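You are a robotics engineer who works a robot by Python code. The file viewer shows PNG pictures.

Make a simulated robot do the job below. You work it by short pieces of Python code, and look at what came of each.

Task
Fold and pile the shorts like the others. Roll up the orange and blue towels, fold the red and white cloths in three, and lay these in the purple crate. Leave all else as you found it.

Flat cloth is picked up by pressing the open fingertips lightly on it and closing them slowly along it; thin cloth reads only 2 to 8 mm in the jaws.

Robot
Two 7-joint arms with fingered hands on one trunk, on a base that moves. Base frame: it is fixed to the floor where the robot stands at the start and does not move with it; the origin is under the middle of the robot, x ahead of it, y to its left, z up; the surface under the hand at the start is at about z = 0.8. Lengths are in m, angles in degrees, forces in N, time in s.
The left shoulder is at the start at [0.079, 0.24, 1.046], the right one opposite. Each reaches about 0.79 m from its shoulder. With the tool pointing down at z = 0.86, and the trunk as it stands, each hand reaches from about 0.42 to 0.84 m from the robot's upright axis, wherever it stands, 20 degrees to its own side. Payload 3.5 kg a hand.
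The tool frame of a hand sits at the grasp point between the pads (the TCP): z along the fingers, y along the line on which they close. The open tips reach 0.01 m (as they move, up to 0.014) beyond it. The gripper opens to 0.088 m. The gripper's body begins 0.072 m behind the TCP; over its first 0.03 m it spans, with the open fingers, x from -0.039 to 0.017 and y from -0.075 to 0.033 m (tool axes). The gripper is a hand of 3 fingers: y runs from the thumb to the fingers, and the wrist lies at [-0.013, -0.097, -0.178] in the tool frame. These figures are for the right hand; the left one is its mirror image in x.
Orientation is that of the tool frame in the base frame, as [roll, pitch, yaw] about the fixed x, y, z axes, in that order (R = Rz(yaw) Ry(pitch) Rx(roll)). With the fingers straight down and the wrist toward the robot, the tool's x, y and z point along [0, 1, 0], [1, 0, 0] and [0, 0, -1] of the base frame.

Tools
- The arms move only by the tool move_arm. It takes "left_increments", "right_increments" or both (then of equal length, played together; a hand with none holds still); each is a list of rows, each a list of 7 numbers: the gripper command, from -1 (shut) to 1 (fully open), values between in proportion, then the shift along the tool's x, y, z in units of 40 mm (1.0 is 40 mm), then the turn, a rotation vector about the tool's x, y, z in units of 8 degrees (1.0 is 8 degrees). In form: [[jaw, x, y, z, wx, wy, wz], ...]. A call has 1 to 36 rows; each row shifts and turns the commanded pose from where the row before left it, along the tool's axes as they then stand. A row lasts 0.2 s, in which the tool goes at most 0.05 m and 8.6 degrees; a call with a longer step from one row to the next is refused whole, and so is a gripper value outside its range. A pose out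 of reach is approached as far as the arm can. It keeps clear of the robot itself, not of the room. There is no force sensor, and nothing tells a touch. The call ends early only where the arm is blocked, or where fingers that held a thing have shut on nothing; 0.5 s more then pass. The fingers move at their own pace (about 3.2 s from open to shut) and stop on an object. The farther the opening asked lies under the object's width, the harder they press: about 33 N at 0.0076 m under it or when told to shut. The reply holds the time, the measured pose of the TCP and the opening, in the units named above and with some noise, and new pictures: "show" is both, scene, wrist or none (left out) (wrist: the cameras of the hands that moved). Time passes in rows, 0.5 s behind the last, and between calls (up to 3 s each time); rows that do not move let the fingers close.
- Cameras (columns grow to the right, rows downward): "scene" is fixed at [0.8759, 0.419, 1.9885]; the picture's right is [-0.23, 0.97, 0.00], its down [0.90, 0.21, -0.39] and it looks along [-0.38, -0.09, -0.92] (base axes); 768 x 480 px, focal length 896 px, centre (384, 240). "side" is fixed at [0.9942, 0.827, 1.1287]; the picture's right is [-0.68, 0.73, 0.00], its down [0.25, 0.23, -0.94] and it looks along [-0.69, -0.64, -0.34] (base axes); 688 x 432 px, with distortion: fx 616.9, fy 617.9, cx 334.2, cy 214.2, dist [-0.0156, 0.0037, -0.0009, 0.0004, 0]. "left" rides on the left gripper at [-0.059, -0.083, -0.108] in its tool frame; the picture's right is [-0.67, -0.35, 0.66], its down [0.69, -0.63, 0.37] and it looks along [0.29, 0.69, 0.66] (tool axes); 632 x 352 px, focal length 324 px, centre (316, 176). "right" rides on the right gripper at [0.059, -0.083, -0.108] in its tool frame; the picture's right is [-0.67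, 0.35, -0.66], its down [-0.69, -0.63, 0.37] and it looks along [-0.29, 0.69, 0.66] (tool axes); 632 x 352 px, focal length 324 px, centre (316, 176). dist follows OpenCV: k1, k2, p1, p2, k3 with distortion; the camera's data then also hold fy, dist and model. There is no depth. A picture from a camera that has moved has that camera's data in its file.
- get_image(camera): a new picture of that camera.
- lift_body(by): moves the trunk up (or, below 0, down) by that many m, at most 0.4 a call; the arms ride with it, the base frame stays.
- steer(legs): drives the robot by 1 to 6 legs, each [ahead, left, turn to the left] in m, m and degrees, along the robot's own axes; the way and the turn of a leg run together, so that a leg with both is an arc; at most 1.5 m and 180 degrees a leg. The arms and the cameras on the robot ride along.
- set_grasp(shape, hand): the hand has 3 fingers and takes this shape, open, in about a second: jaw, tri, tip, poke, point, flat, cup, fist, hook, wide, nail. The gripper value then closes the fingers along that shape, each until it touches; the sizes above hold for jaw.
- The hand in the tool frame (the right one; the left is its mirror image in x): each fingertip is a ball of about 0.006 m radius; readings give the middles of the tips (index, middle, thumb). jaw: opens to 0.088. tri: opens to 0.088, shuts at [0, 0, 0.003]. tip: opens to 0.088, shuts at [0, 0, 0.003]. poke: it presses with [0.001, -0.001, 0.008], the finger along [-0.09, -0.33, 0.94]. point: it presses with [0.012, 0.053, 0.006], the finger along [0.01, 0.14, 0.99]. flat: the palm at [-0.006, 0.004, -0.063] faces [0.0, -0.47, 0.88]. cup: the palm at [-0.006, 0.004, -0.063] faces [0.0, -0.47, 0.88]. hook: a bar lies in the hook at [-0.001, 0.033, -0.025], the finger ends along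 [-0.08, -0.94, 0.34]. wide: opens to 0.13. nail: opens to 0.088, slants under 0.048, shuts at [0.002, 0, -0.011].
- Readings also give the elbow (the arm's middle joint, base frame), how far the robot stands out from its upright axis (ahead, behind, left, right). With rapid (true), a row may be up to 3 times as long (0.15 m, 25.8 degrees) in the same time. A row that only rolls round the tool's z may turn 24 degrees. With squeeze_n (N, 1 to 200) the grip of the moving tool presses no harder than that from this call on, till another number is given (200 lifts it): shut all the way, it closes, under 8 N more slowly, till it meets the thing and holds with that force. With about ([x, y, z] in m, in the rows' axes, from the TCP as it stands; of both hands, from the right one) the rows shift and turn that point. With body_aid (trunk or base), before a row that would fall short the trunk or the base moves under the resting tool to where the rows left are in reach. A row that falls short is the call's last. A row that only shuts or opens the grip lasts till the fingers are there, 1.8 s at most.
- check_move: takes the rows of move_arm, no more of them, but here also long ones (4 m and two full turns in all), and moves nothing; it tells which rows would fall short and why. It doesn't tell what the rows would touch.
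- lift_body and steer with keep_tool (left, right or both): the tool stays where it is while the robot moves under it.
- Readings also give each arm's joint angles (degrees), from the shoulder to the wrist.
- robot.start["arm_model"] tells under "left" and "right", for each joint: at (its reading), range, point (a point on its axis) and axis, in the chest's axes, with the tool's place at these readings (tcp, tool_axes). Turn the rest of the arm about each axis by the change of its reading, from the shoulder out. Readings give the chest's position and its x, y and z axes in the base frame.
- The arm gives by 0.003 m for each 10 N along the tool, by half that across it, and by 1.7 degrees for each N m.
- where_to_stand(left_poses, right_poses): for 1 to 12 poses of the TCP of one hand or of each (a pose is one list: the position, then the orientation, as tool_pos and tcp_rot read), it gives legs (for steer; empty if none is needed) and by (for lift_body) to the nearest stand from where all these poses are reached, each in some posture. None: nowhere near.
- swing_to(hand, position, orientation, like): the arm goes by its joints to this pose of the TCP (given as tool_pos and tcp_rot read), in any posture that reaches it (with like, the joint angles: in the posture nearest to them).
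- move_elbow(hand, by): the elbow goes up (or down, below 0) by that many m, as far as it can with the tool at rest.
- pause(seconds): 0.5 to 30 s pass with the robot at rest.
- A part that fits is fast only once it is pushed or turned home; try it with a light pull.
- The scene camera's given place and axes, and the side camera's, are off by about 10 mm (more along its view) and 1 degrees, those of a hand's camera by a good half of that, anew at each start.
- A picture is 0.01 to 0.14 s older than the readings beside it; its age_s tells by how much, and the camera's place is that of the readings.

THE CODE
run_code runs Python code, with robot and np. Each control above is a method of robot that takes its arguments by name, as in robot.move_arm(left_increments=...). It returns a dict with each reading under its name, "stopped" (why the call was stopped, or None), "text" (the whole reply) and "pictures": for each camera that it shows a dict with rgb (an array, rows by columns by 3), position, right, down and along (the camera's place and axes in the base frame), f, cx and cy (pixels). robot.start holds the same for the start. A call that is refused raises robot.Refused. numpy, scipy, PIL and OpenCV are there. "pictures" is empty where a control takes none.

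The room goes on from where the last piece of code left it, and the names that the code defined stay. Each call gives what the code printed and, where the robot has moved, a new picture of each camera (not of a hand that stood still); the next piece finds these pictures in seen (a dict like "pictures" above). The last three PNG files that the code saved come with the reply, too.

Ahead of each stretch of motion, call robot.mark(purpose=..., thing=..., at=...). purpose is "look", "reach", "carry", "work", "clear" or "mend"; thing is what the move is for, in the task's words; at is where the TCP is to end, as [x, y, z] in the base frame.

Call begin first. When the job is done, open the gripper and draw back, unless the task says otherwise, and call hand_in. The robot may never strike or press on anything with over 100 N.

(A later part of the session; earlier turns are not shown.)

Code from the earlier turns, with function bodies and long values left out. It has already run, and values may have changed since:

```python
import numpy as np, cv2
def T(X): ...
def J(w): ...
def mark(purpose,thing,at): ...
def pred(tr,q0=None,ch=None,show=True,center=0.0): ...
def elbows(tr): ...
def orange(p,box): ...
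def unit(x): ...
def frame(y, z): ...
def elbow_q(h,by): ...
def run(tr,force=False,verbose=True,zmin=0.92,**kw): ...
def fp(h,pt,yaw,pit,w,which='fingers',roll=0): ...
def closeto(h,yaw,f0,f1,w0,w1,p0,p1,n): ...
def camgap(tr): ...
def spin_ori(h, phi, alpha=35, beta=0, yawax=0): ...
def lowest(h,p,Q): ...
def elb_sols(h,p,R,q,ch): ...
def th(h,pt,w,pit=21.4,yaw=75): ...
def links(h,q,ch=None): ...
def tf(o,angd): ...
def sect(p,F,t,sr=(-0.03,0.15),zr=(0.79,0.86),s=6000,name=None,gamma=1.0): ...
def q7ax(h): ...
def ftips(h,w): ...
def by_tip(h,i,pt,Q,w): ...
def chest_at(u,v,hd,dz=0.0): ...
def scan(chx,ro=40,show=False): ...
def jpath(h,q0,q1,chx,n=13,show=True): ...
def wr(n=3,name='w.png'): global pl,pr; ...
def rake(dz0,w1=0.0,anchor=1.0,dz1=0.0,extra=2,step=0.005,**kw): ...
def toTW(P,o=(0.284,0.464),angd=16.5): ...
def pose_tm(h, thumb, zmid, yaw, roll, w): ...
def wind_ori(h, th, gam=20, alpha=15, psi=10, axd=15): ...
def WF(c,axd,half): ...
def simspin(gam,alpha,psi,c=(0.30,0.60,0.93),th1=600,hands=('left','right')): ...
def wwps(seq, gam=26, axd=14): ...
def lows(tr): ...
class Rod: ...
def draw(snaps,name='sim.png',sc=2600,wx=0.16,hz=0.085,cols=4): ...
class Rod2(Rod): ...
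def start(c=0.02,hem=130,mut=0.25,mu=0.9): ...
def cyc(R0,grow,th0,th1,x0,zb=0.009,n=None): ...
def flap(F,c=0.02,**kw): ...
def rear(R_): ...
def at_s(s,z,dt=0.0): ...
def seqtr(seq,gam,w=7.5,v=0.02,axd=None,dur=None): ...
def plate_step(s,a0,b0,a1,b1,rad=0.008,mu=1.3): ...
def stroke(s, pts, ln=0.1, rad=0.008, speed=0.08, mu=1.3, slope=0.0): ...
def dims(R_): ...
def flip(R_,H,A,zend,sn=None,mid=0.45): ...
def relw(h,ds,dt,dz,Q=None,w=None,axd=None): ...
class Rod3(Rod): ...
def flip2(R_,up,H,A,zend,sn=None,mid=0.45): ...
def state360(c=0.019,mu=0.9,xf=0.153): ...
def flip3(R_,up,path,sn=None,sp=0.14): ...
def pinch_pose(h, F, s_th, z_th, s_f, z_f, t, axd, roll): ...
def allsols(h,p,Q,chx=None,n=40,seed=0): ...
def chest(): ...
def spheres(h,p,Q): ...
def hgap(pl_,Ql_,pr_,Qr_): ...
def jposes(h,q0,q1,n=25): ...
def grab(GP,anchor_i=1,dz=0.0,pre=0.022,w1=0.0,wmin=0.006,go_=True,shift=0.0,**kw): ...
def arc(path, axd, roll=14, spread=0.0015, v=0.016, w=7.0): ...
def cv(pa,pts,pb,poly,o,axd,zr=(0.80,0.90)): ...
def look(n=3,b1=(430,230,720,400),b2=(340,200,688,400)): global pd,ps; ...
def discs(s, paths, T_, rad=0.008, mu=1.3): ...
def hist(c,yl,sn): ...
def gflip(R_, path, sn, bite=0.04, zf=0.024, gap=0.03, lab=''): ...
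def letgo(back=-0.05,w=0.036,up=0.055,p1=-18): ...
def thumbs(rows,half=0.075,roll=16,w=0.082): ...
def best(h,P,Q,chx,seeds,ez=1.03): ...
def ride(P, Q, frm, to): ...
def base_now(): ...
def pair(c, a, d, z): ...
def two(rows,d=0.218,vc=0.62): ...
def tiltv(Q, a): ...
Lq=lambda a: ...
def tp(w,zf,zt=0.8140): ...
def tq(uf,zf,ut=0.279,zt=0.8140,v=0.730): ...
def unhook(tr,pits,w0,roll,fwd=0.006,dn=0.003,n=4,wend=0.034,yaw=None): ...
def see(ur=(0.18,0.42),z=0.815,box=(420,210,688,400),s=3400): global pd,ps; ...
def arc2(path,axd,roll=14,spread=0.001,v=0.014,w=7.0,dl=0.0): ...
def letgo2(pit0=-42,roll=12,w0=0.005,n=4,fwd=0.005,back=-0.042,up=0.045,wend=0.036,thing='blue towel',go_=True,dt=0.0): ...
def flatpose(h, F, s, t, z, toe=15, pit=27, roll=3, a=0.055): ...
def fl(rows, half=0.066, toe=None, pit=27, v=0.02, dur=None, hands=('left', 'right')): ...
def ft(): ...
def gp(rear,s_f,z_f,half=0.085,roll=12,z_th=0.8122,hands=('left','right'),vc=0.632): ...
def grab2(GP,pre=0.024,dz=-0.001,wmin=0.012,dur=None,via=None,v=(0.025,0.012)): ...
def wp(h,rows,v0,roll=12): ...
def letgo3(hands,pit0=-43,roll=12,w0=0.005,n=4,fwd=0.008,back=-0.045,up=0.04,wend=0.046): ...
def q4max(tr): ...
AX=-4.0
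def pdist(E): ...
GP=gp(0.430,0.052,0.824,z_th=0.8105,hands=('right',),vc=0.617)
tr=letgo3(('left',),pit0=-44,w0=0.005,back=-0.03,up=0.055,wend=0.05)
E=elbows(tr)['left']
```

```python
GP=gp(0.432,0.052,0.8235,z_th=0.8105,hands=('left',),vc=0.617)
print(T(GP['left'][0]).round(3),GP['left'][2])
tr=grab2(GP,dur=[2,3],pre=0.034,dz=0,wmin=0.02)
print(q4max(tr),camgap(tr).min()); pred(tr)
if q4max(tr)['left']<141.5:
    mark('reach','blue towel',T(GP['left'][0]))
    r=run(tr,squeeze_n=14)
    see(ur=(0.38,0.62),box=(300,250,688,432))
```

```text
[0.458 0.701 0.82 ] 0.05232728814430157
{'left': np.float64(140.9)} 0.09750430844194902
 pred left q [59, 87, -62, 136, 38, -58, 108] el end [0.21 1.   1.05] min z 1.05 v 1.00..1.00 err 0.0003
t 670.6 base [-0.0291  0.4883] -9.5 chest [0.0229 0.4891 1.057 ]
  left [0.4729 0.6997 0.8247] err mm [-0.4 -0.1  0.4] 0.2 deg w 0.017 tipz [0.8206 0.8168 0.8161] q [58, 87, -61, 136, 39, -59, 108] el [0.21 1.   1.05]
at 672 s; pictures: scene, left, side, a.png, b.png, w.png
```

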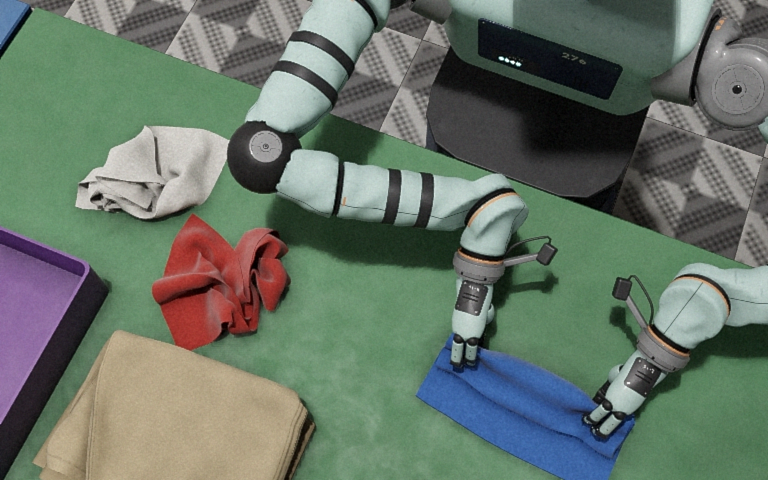

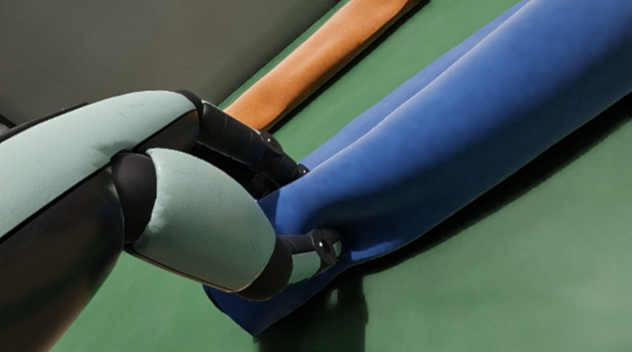

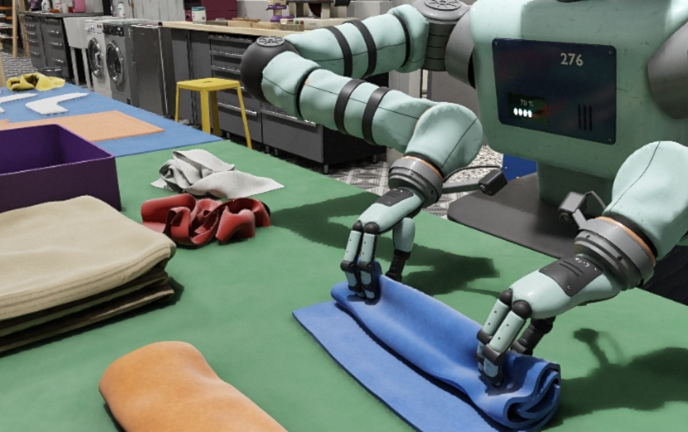

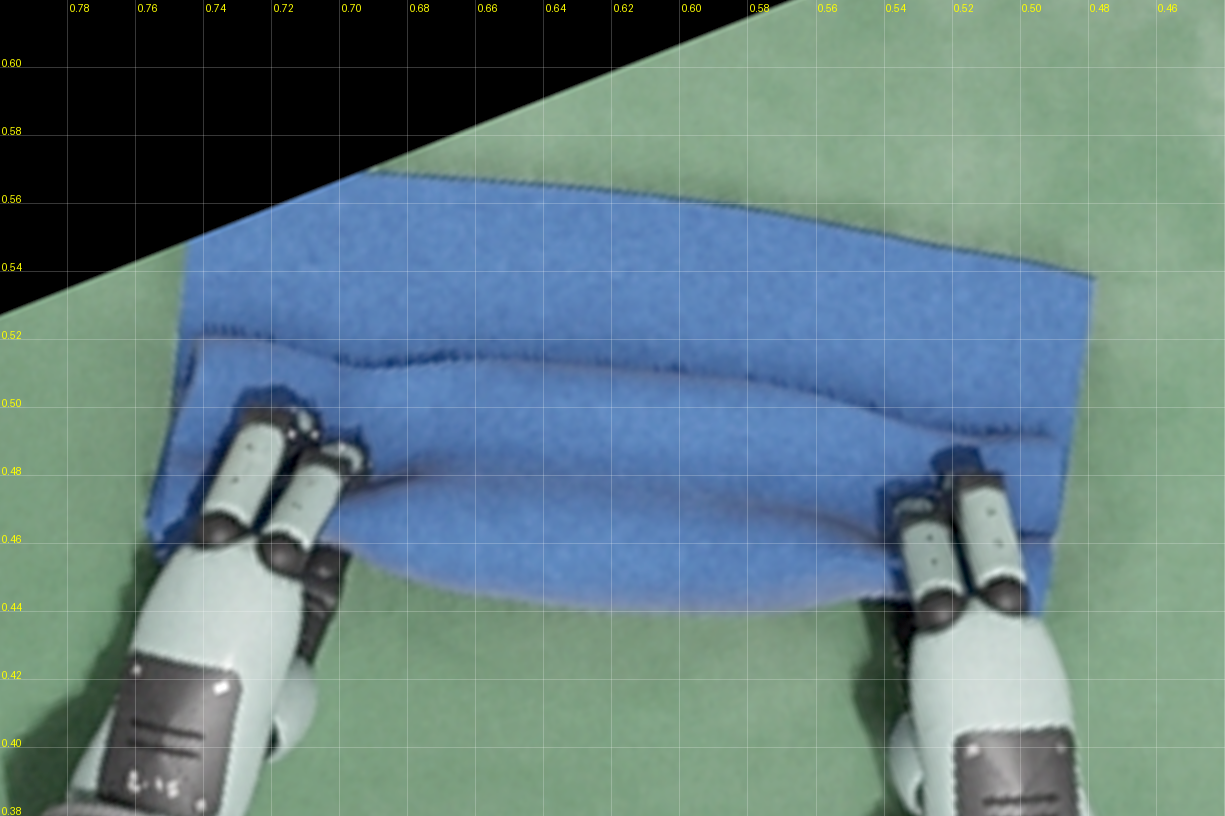

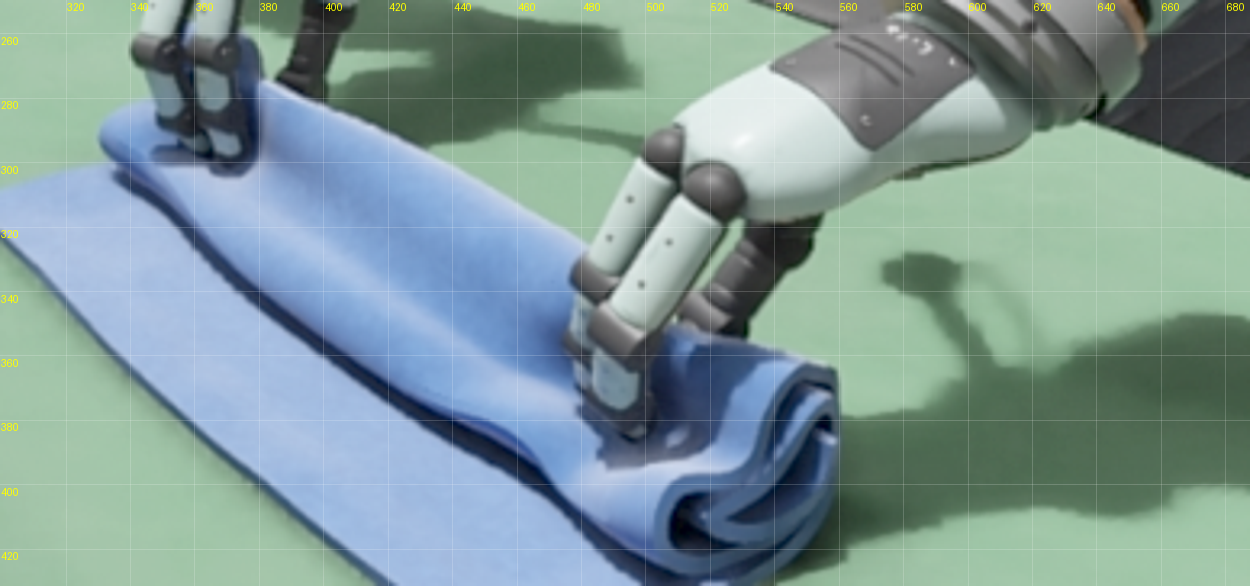

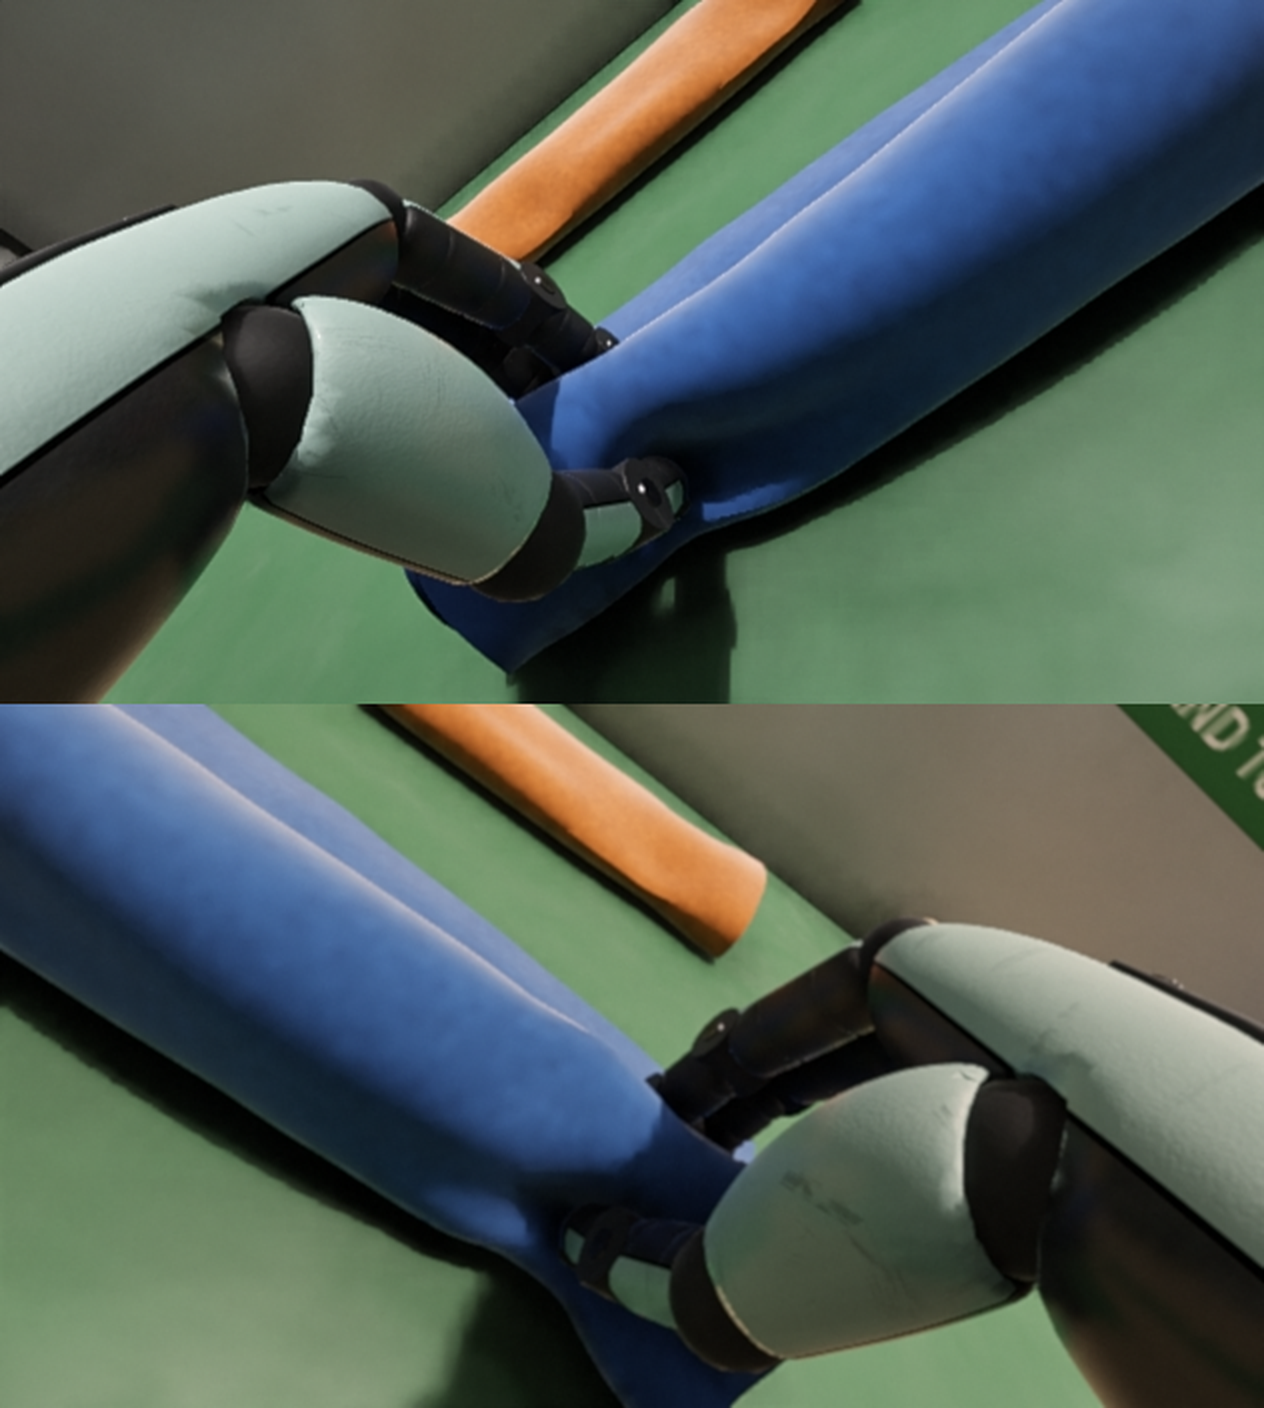

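```python
tr=arc2([(0.002,0.84,6),(0.016,0.856,-9),(0.038,0.862,-25),(0.06,0.856,-37),(0.08,0.846,-43),(0.09,0.838,-44)],AX,roll=12,v=0.011,w=6)
print(q4max(tr),camgap(tr).min(),pdist(elbows(tr)['left']).min());pred(tr)
mark('work','blue towel',T(tr['right'][-1][0]))
r=run(tr)
see(ur=(0.42,0.66),box=(250,250,638,432))
```

```text
{'left': np.float64(134.8), 'right': np.float64(117.6)} 0.09853238428495015 0.09065384713292644
 pred left q [92, 54, -76, 64, 136, -103, 66] el end [0.36 0.86 1.06] min z 1.06 v 0.86..1.00 err 0.0003
 pred right q [99, 19, -68, 47, 126, -104, 91] el end [0.38 0.28 1.03] min z 1.03 v 0.20..0.28 err 0.0000
t 674.8 base [-0.0291  0.4883] -9.5 chest [0.0247 0.4891 1.0576]
  left [0.5623 0.6937 0.8377] err mm [ 0.2 -0.8 -0.3] 0.2 deg w 0.0134 tipz [0.8234 0.8212 0.838 ] q [92, 55, -75, 66, 136, -103, 67] el [0.35 0.86 1.06]
  right [0.551  0.5215 0.8381] err mm [ 1.  -0.4  0.1] 0.3 deg w 0.0083 tipz [0.8249 0.8227 0.839 ] q [98, 20, -68, 49, 126, -105, 92] el [0.38 0.28 1.04]
at 675 s; pictures: scene, right, left, side, a.png, b.png, w.png
```

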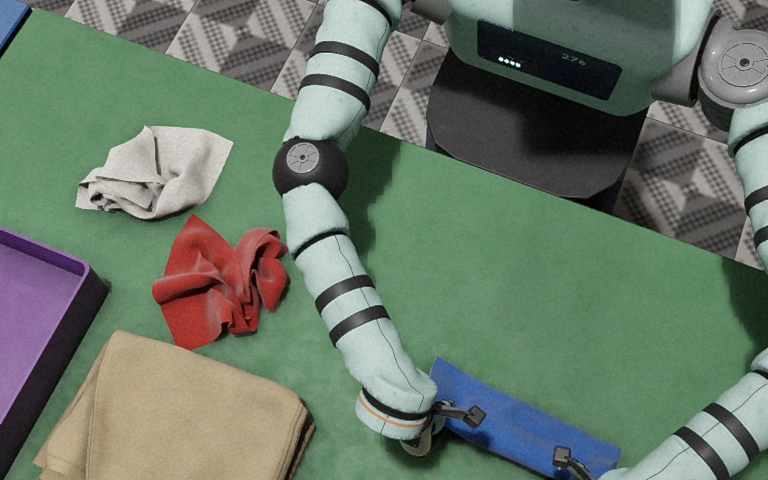

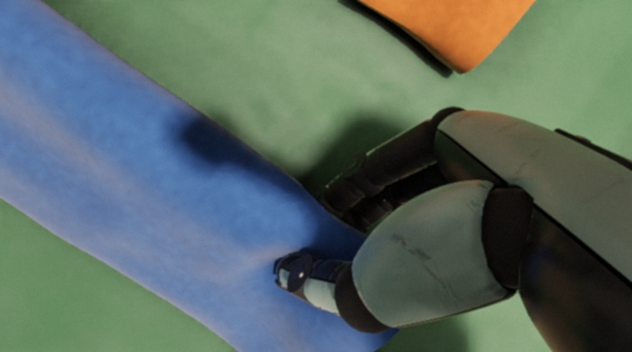

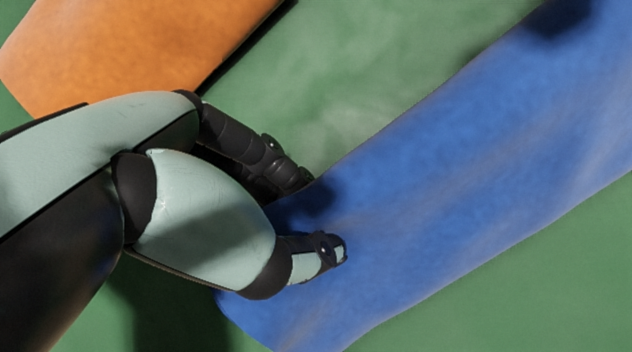

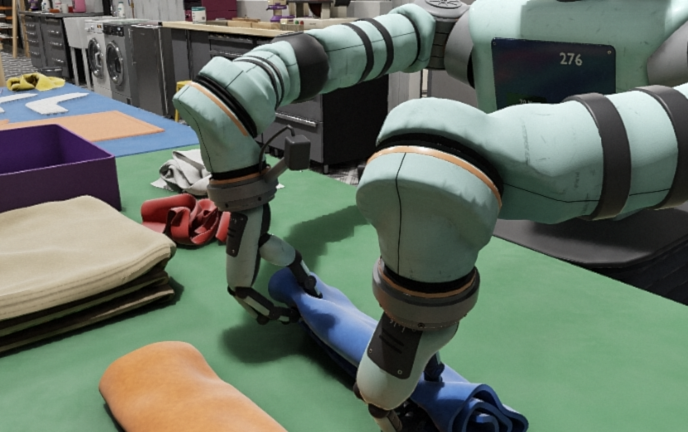

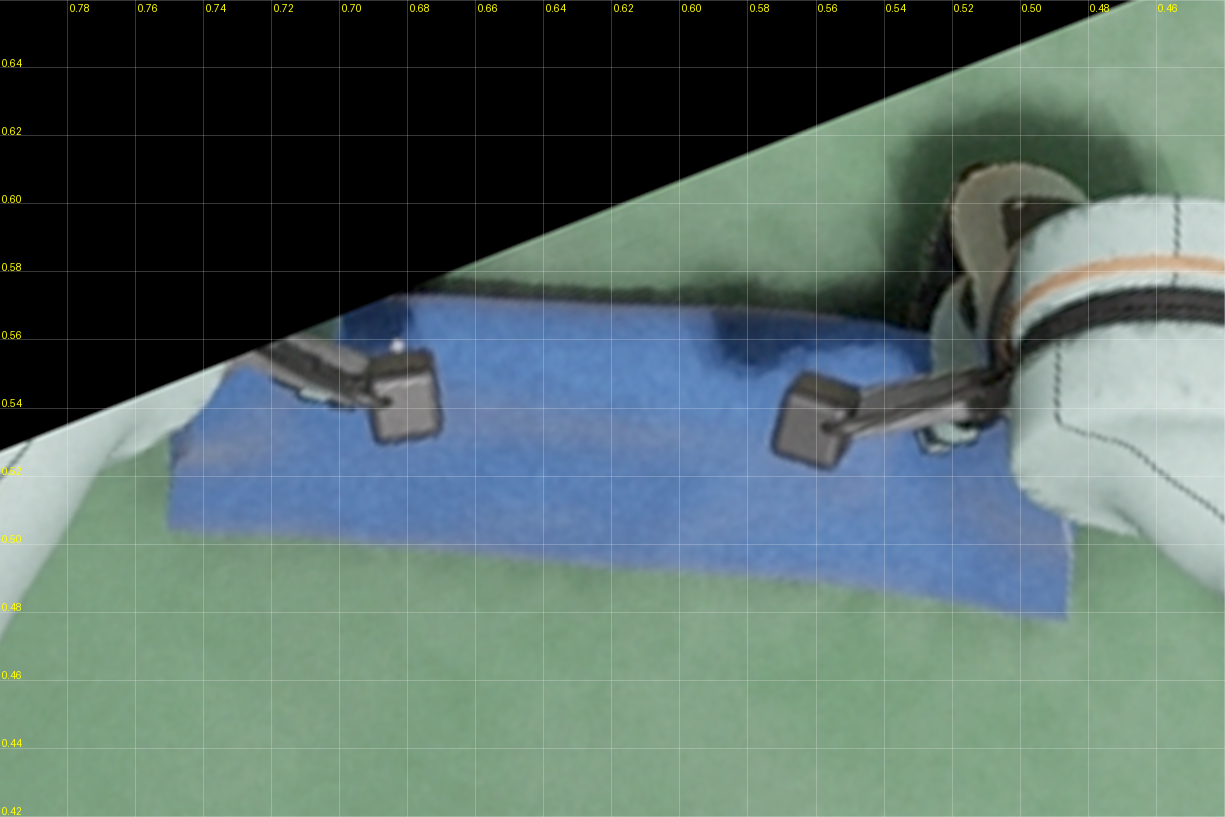

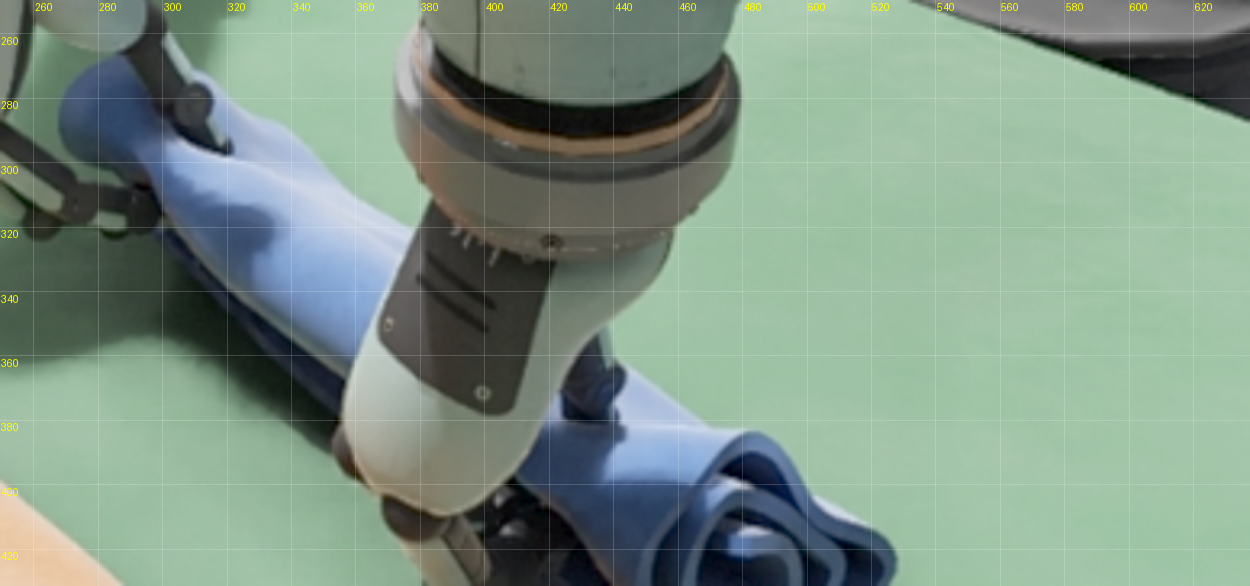

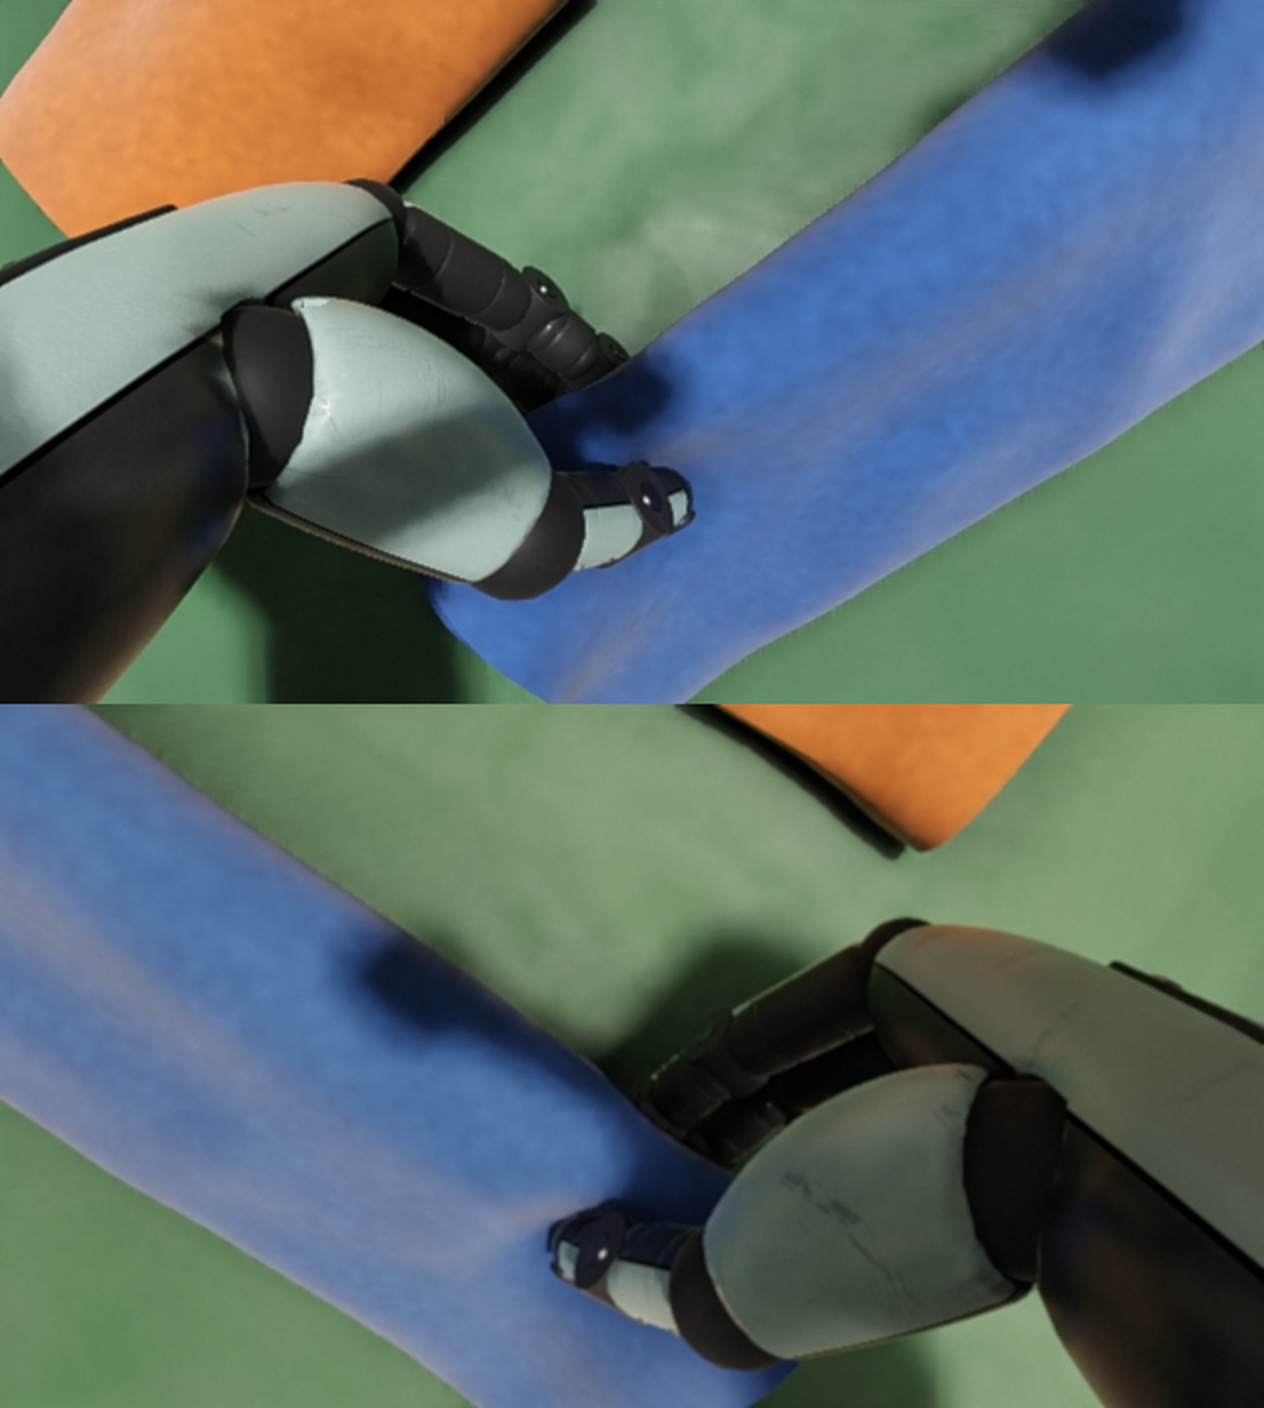

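```python
tr=arc2([(0.011,0.834,-43)],AX,roll=12,spread=0,v=0.006,w=6)
pred(tr)
mark('work','blue towel',T(tr['right'][-1][0]))
r=run(tr)
if r is not None:
    tr=letgo3(('right',),pit0=-43,w0=0.008,back=-0.03,up=0.065,wend=0.05)
    pred(tr)
    mark('clear','blue towel',T(tr['right'][-1][0]))
    r=run(tr)
see(ur=(0.42,0.66),box=(250,250,638,432))
```

```text
pred left q [92, 52, -75, 61, 135, -102, 64] el end [0.36 0.85 1.05] min z 1.05 v 0.85..0.86 err 0.0001
 pred right q [99, 17, -67, 43, 124, -104, 88] el end [0.38 0.29 1.03] min z 1.03 v 0.28..0.29 err 0.0001
t 676.8 base [-0.0291  0.4883] -9.5 chest [0.0246 0.4889 1.0576]
  left [0.5734 0.6934 0.8338] err mm [ 0.3 -0.3 -0.2] 0.4 deg w 0.0134 tipz [0.8195 0.8174 0.8341] q [92, 52, -75, 62, 135, -103, 65] el [0.36 0.86 1.06]
  right [0.5616 0.5201 0.8339] err mm [ 0.7 -1.  -0.1] 0.1 deg w 0.0083 tipz [0.8208 0.8181 0.8346] q [98, 18, -67, 45, 124, -104, 89] el [0.38 0.28 1.03]
 pred right q [102, 36, -78, 104, 73, -94, 131] el end [0.38 0.2  1.08] min z 1.03 v 0.20..0.27 err 0.0000
t 680.2 base [-0.0291  0.4883] -9.5 chest [0.0245 0.4887 1.0574]
  right [0.5395 0.5217 0.896 ] err mm [ 0.4 -1.   0. ] 0.1 deg w 0.0499 tipz [0.8926 0.8888 0.8823] q [102, 37, -78, 105, 73, -94, 131] el [0.38 0.2  1.08]
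at 680 s; pictures: scene, right, left, side, a.png, b.png, w.png
```

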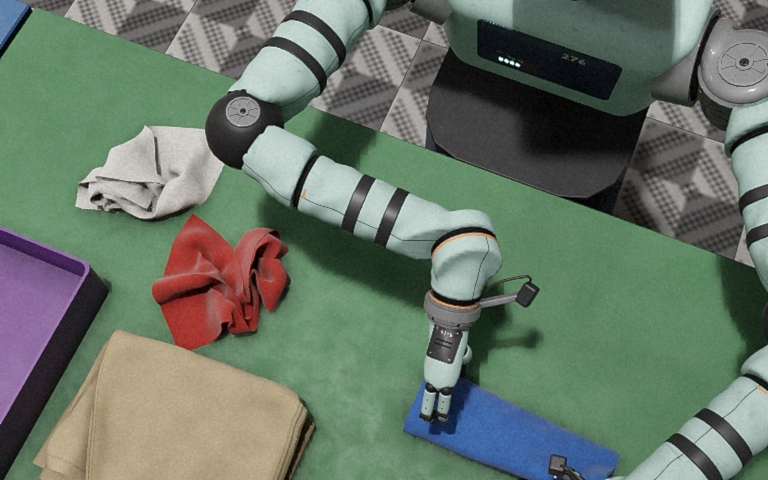

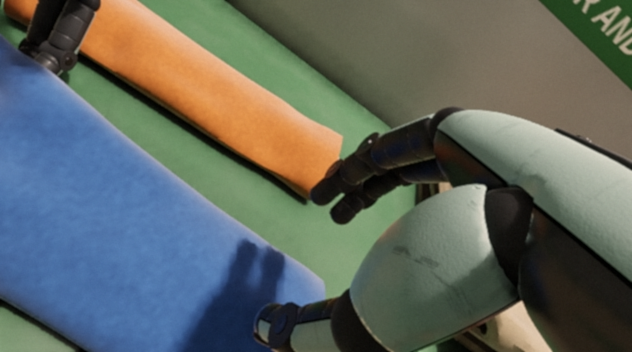

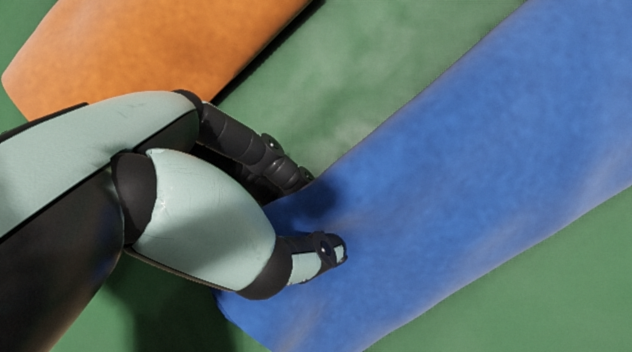

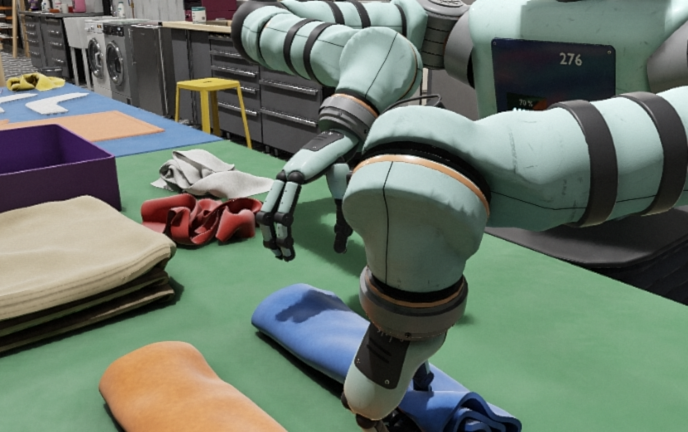

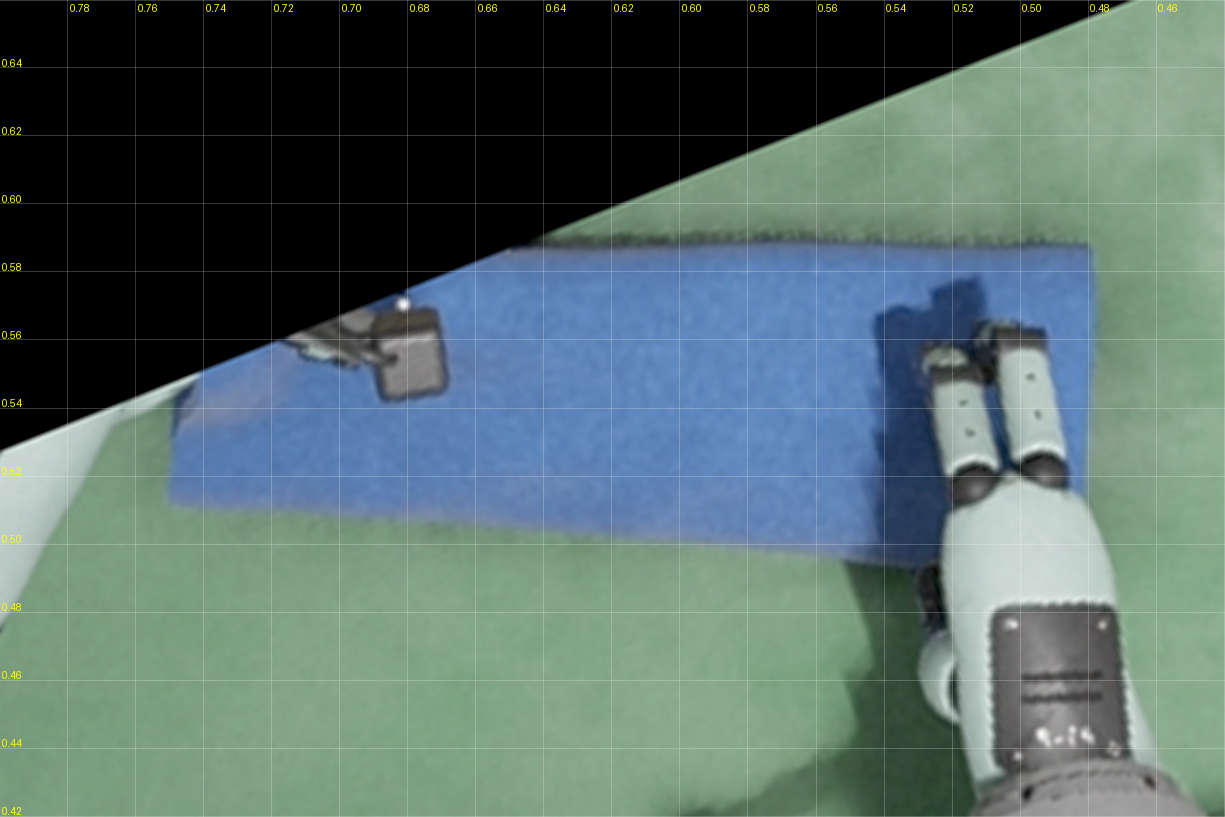

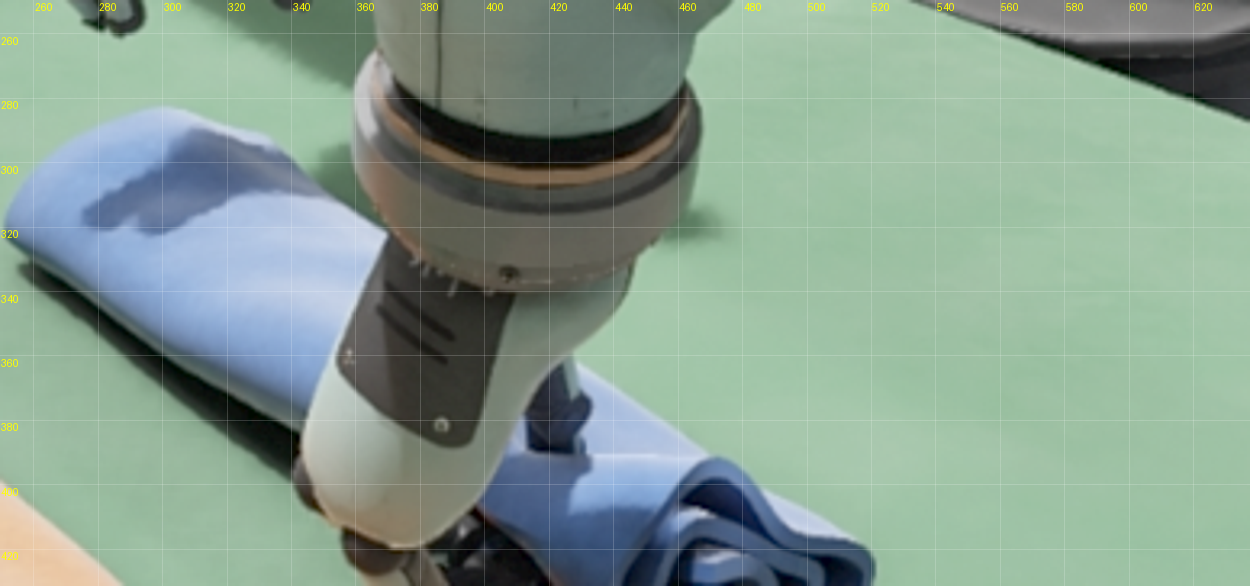

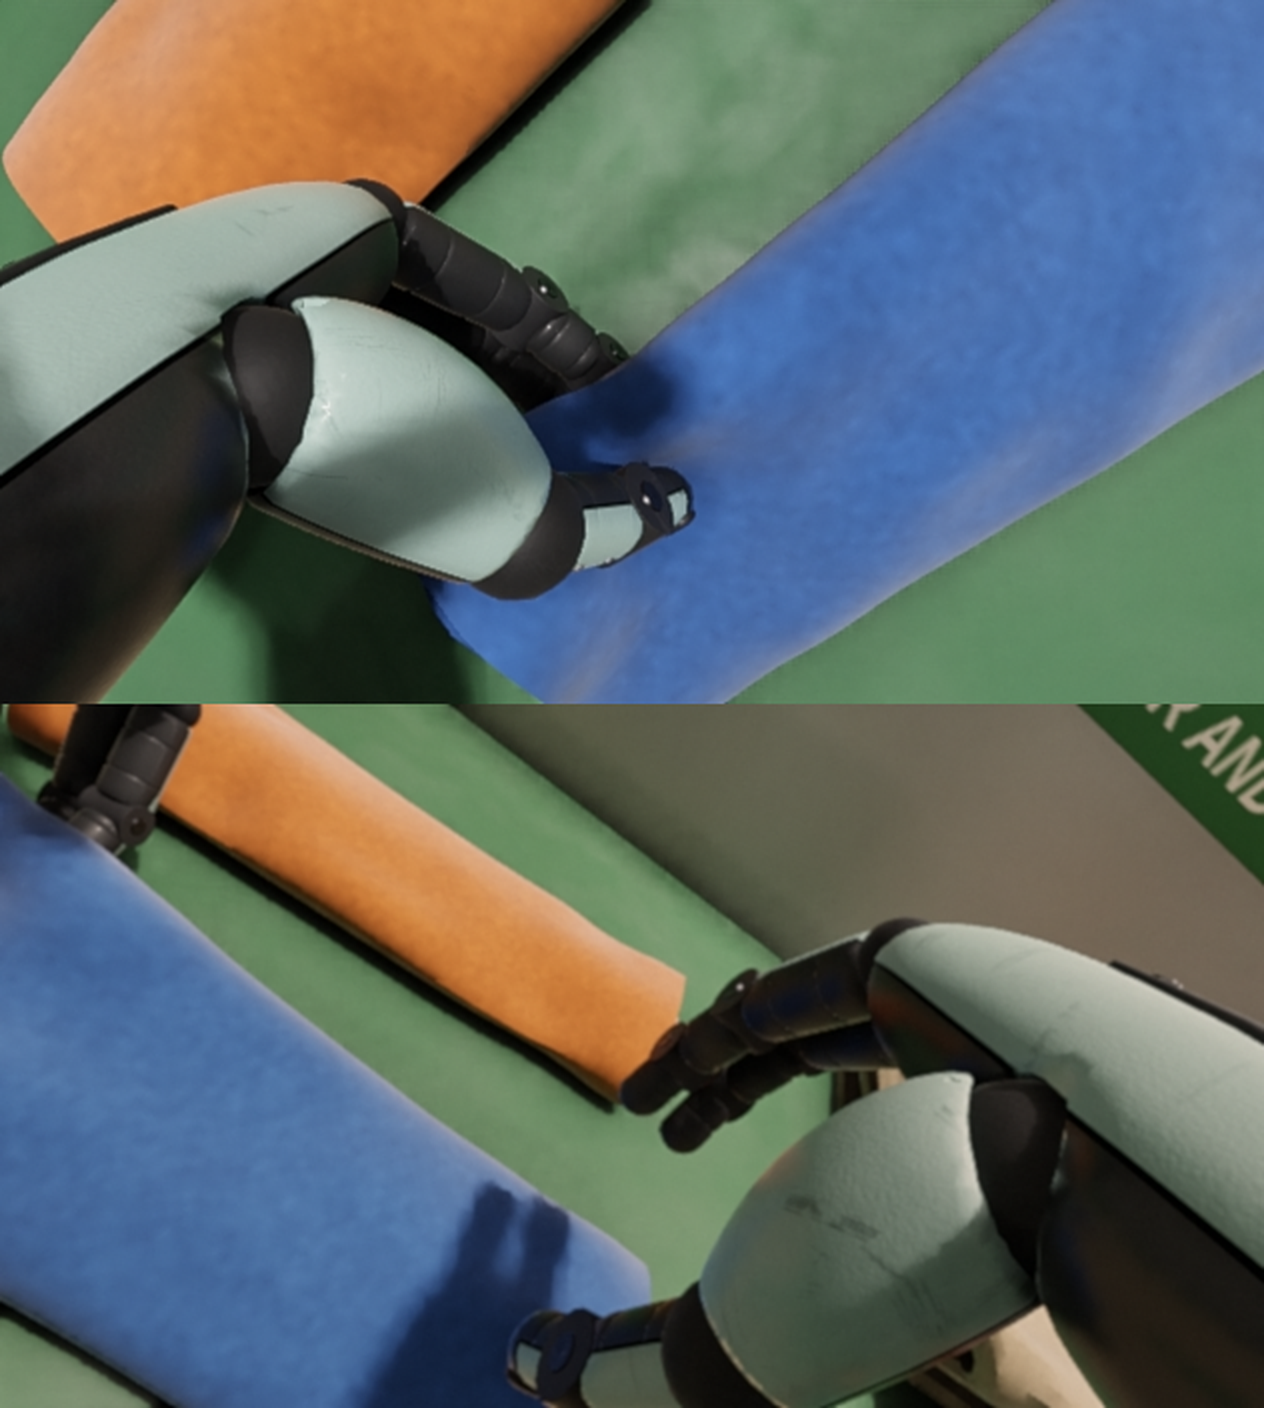

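```python
tr=letgo3(('left',),pit0=-43,w0=0.012,fwd=0.005,back=-0.04,up=0.075,wend=0.05)
pred(tr);print(pdist(elbows(tr)['left']).min(),camgap(tr).min())
mark('clear','blue towel',T(tr['left'][-1][0]))
r=run(tr)
see(ur=(0.42,0.66),box=(230,250,560,432))
```

```text
pred left q [80, 85, -63, 122, 73, -61, 88] el end [0.24 0.98 1.09] min z 1.06 v 0.87..0.98 err 0.0000
0.08989471619622594 0.10051707043026722
t 683.2 base [-0.0291  0.4883] -9.5 chest [0.0237 0.4891 1.0575]
  left [0.5378 0.696  0.905 ] err mm [-0.1 -0.1 -0.7] 0.3 deg w 0.0506 tipz [0.9005 0.8972 0.8906] q [81, 85, -64, 122, 73, -61, 88] el [0.24 0.98 1.09]
at 683 s; pictures: scene, left, side, a.png, b.png, w.png
```

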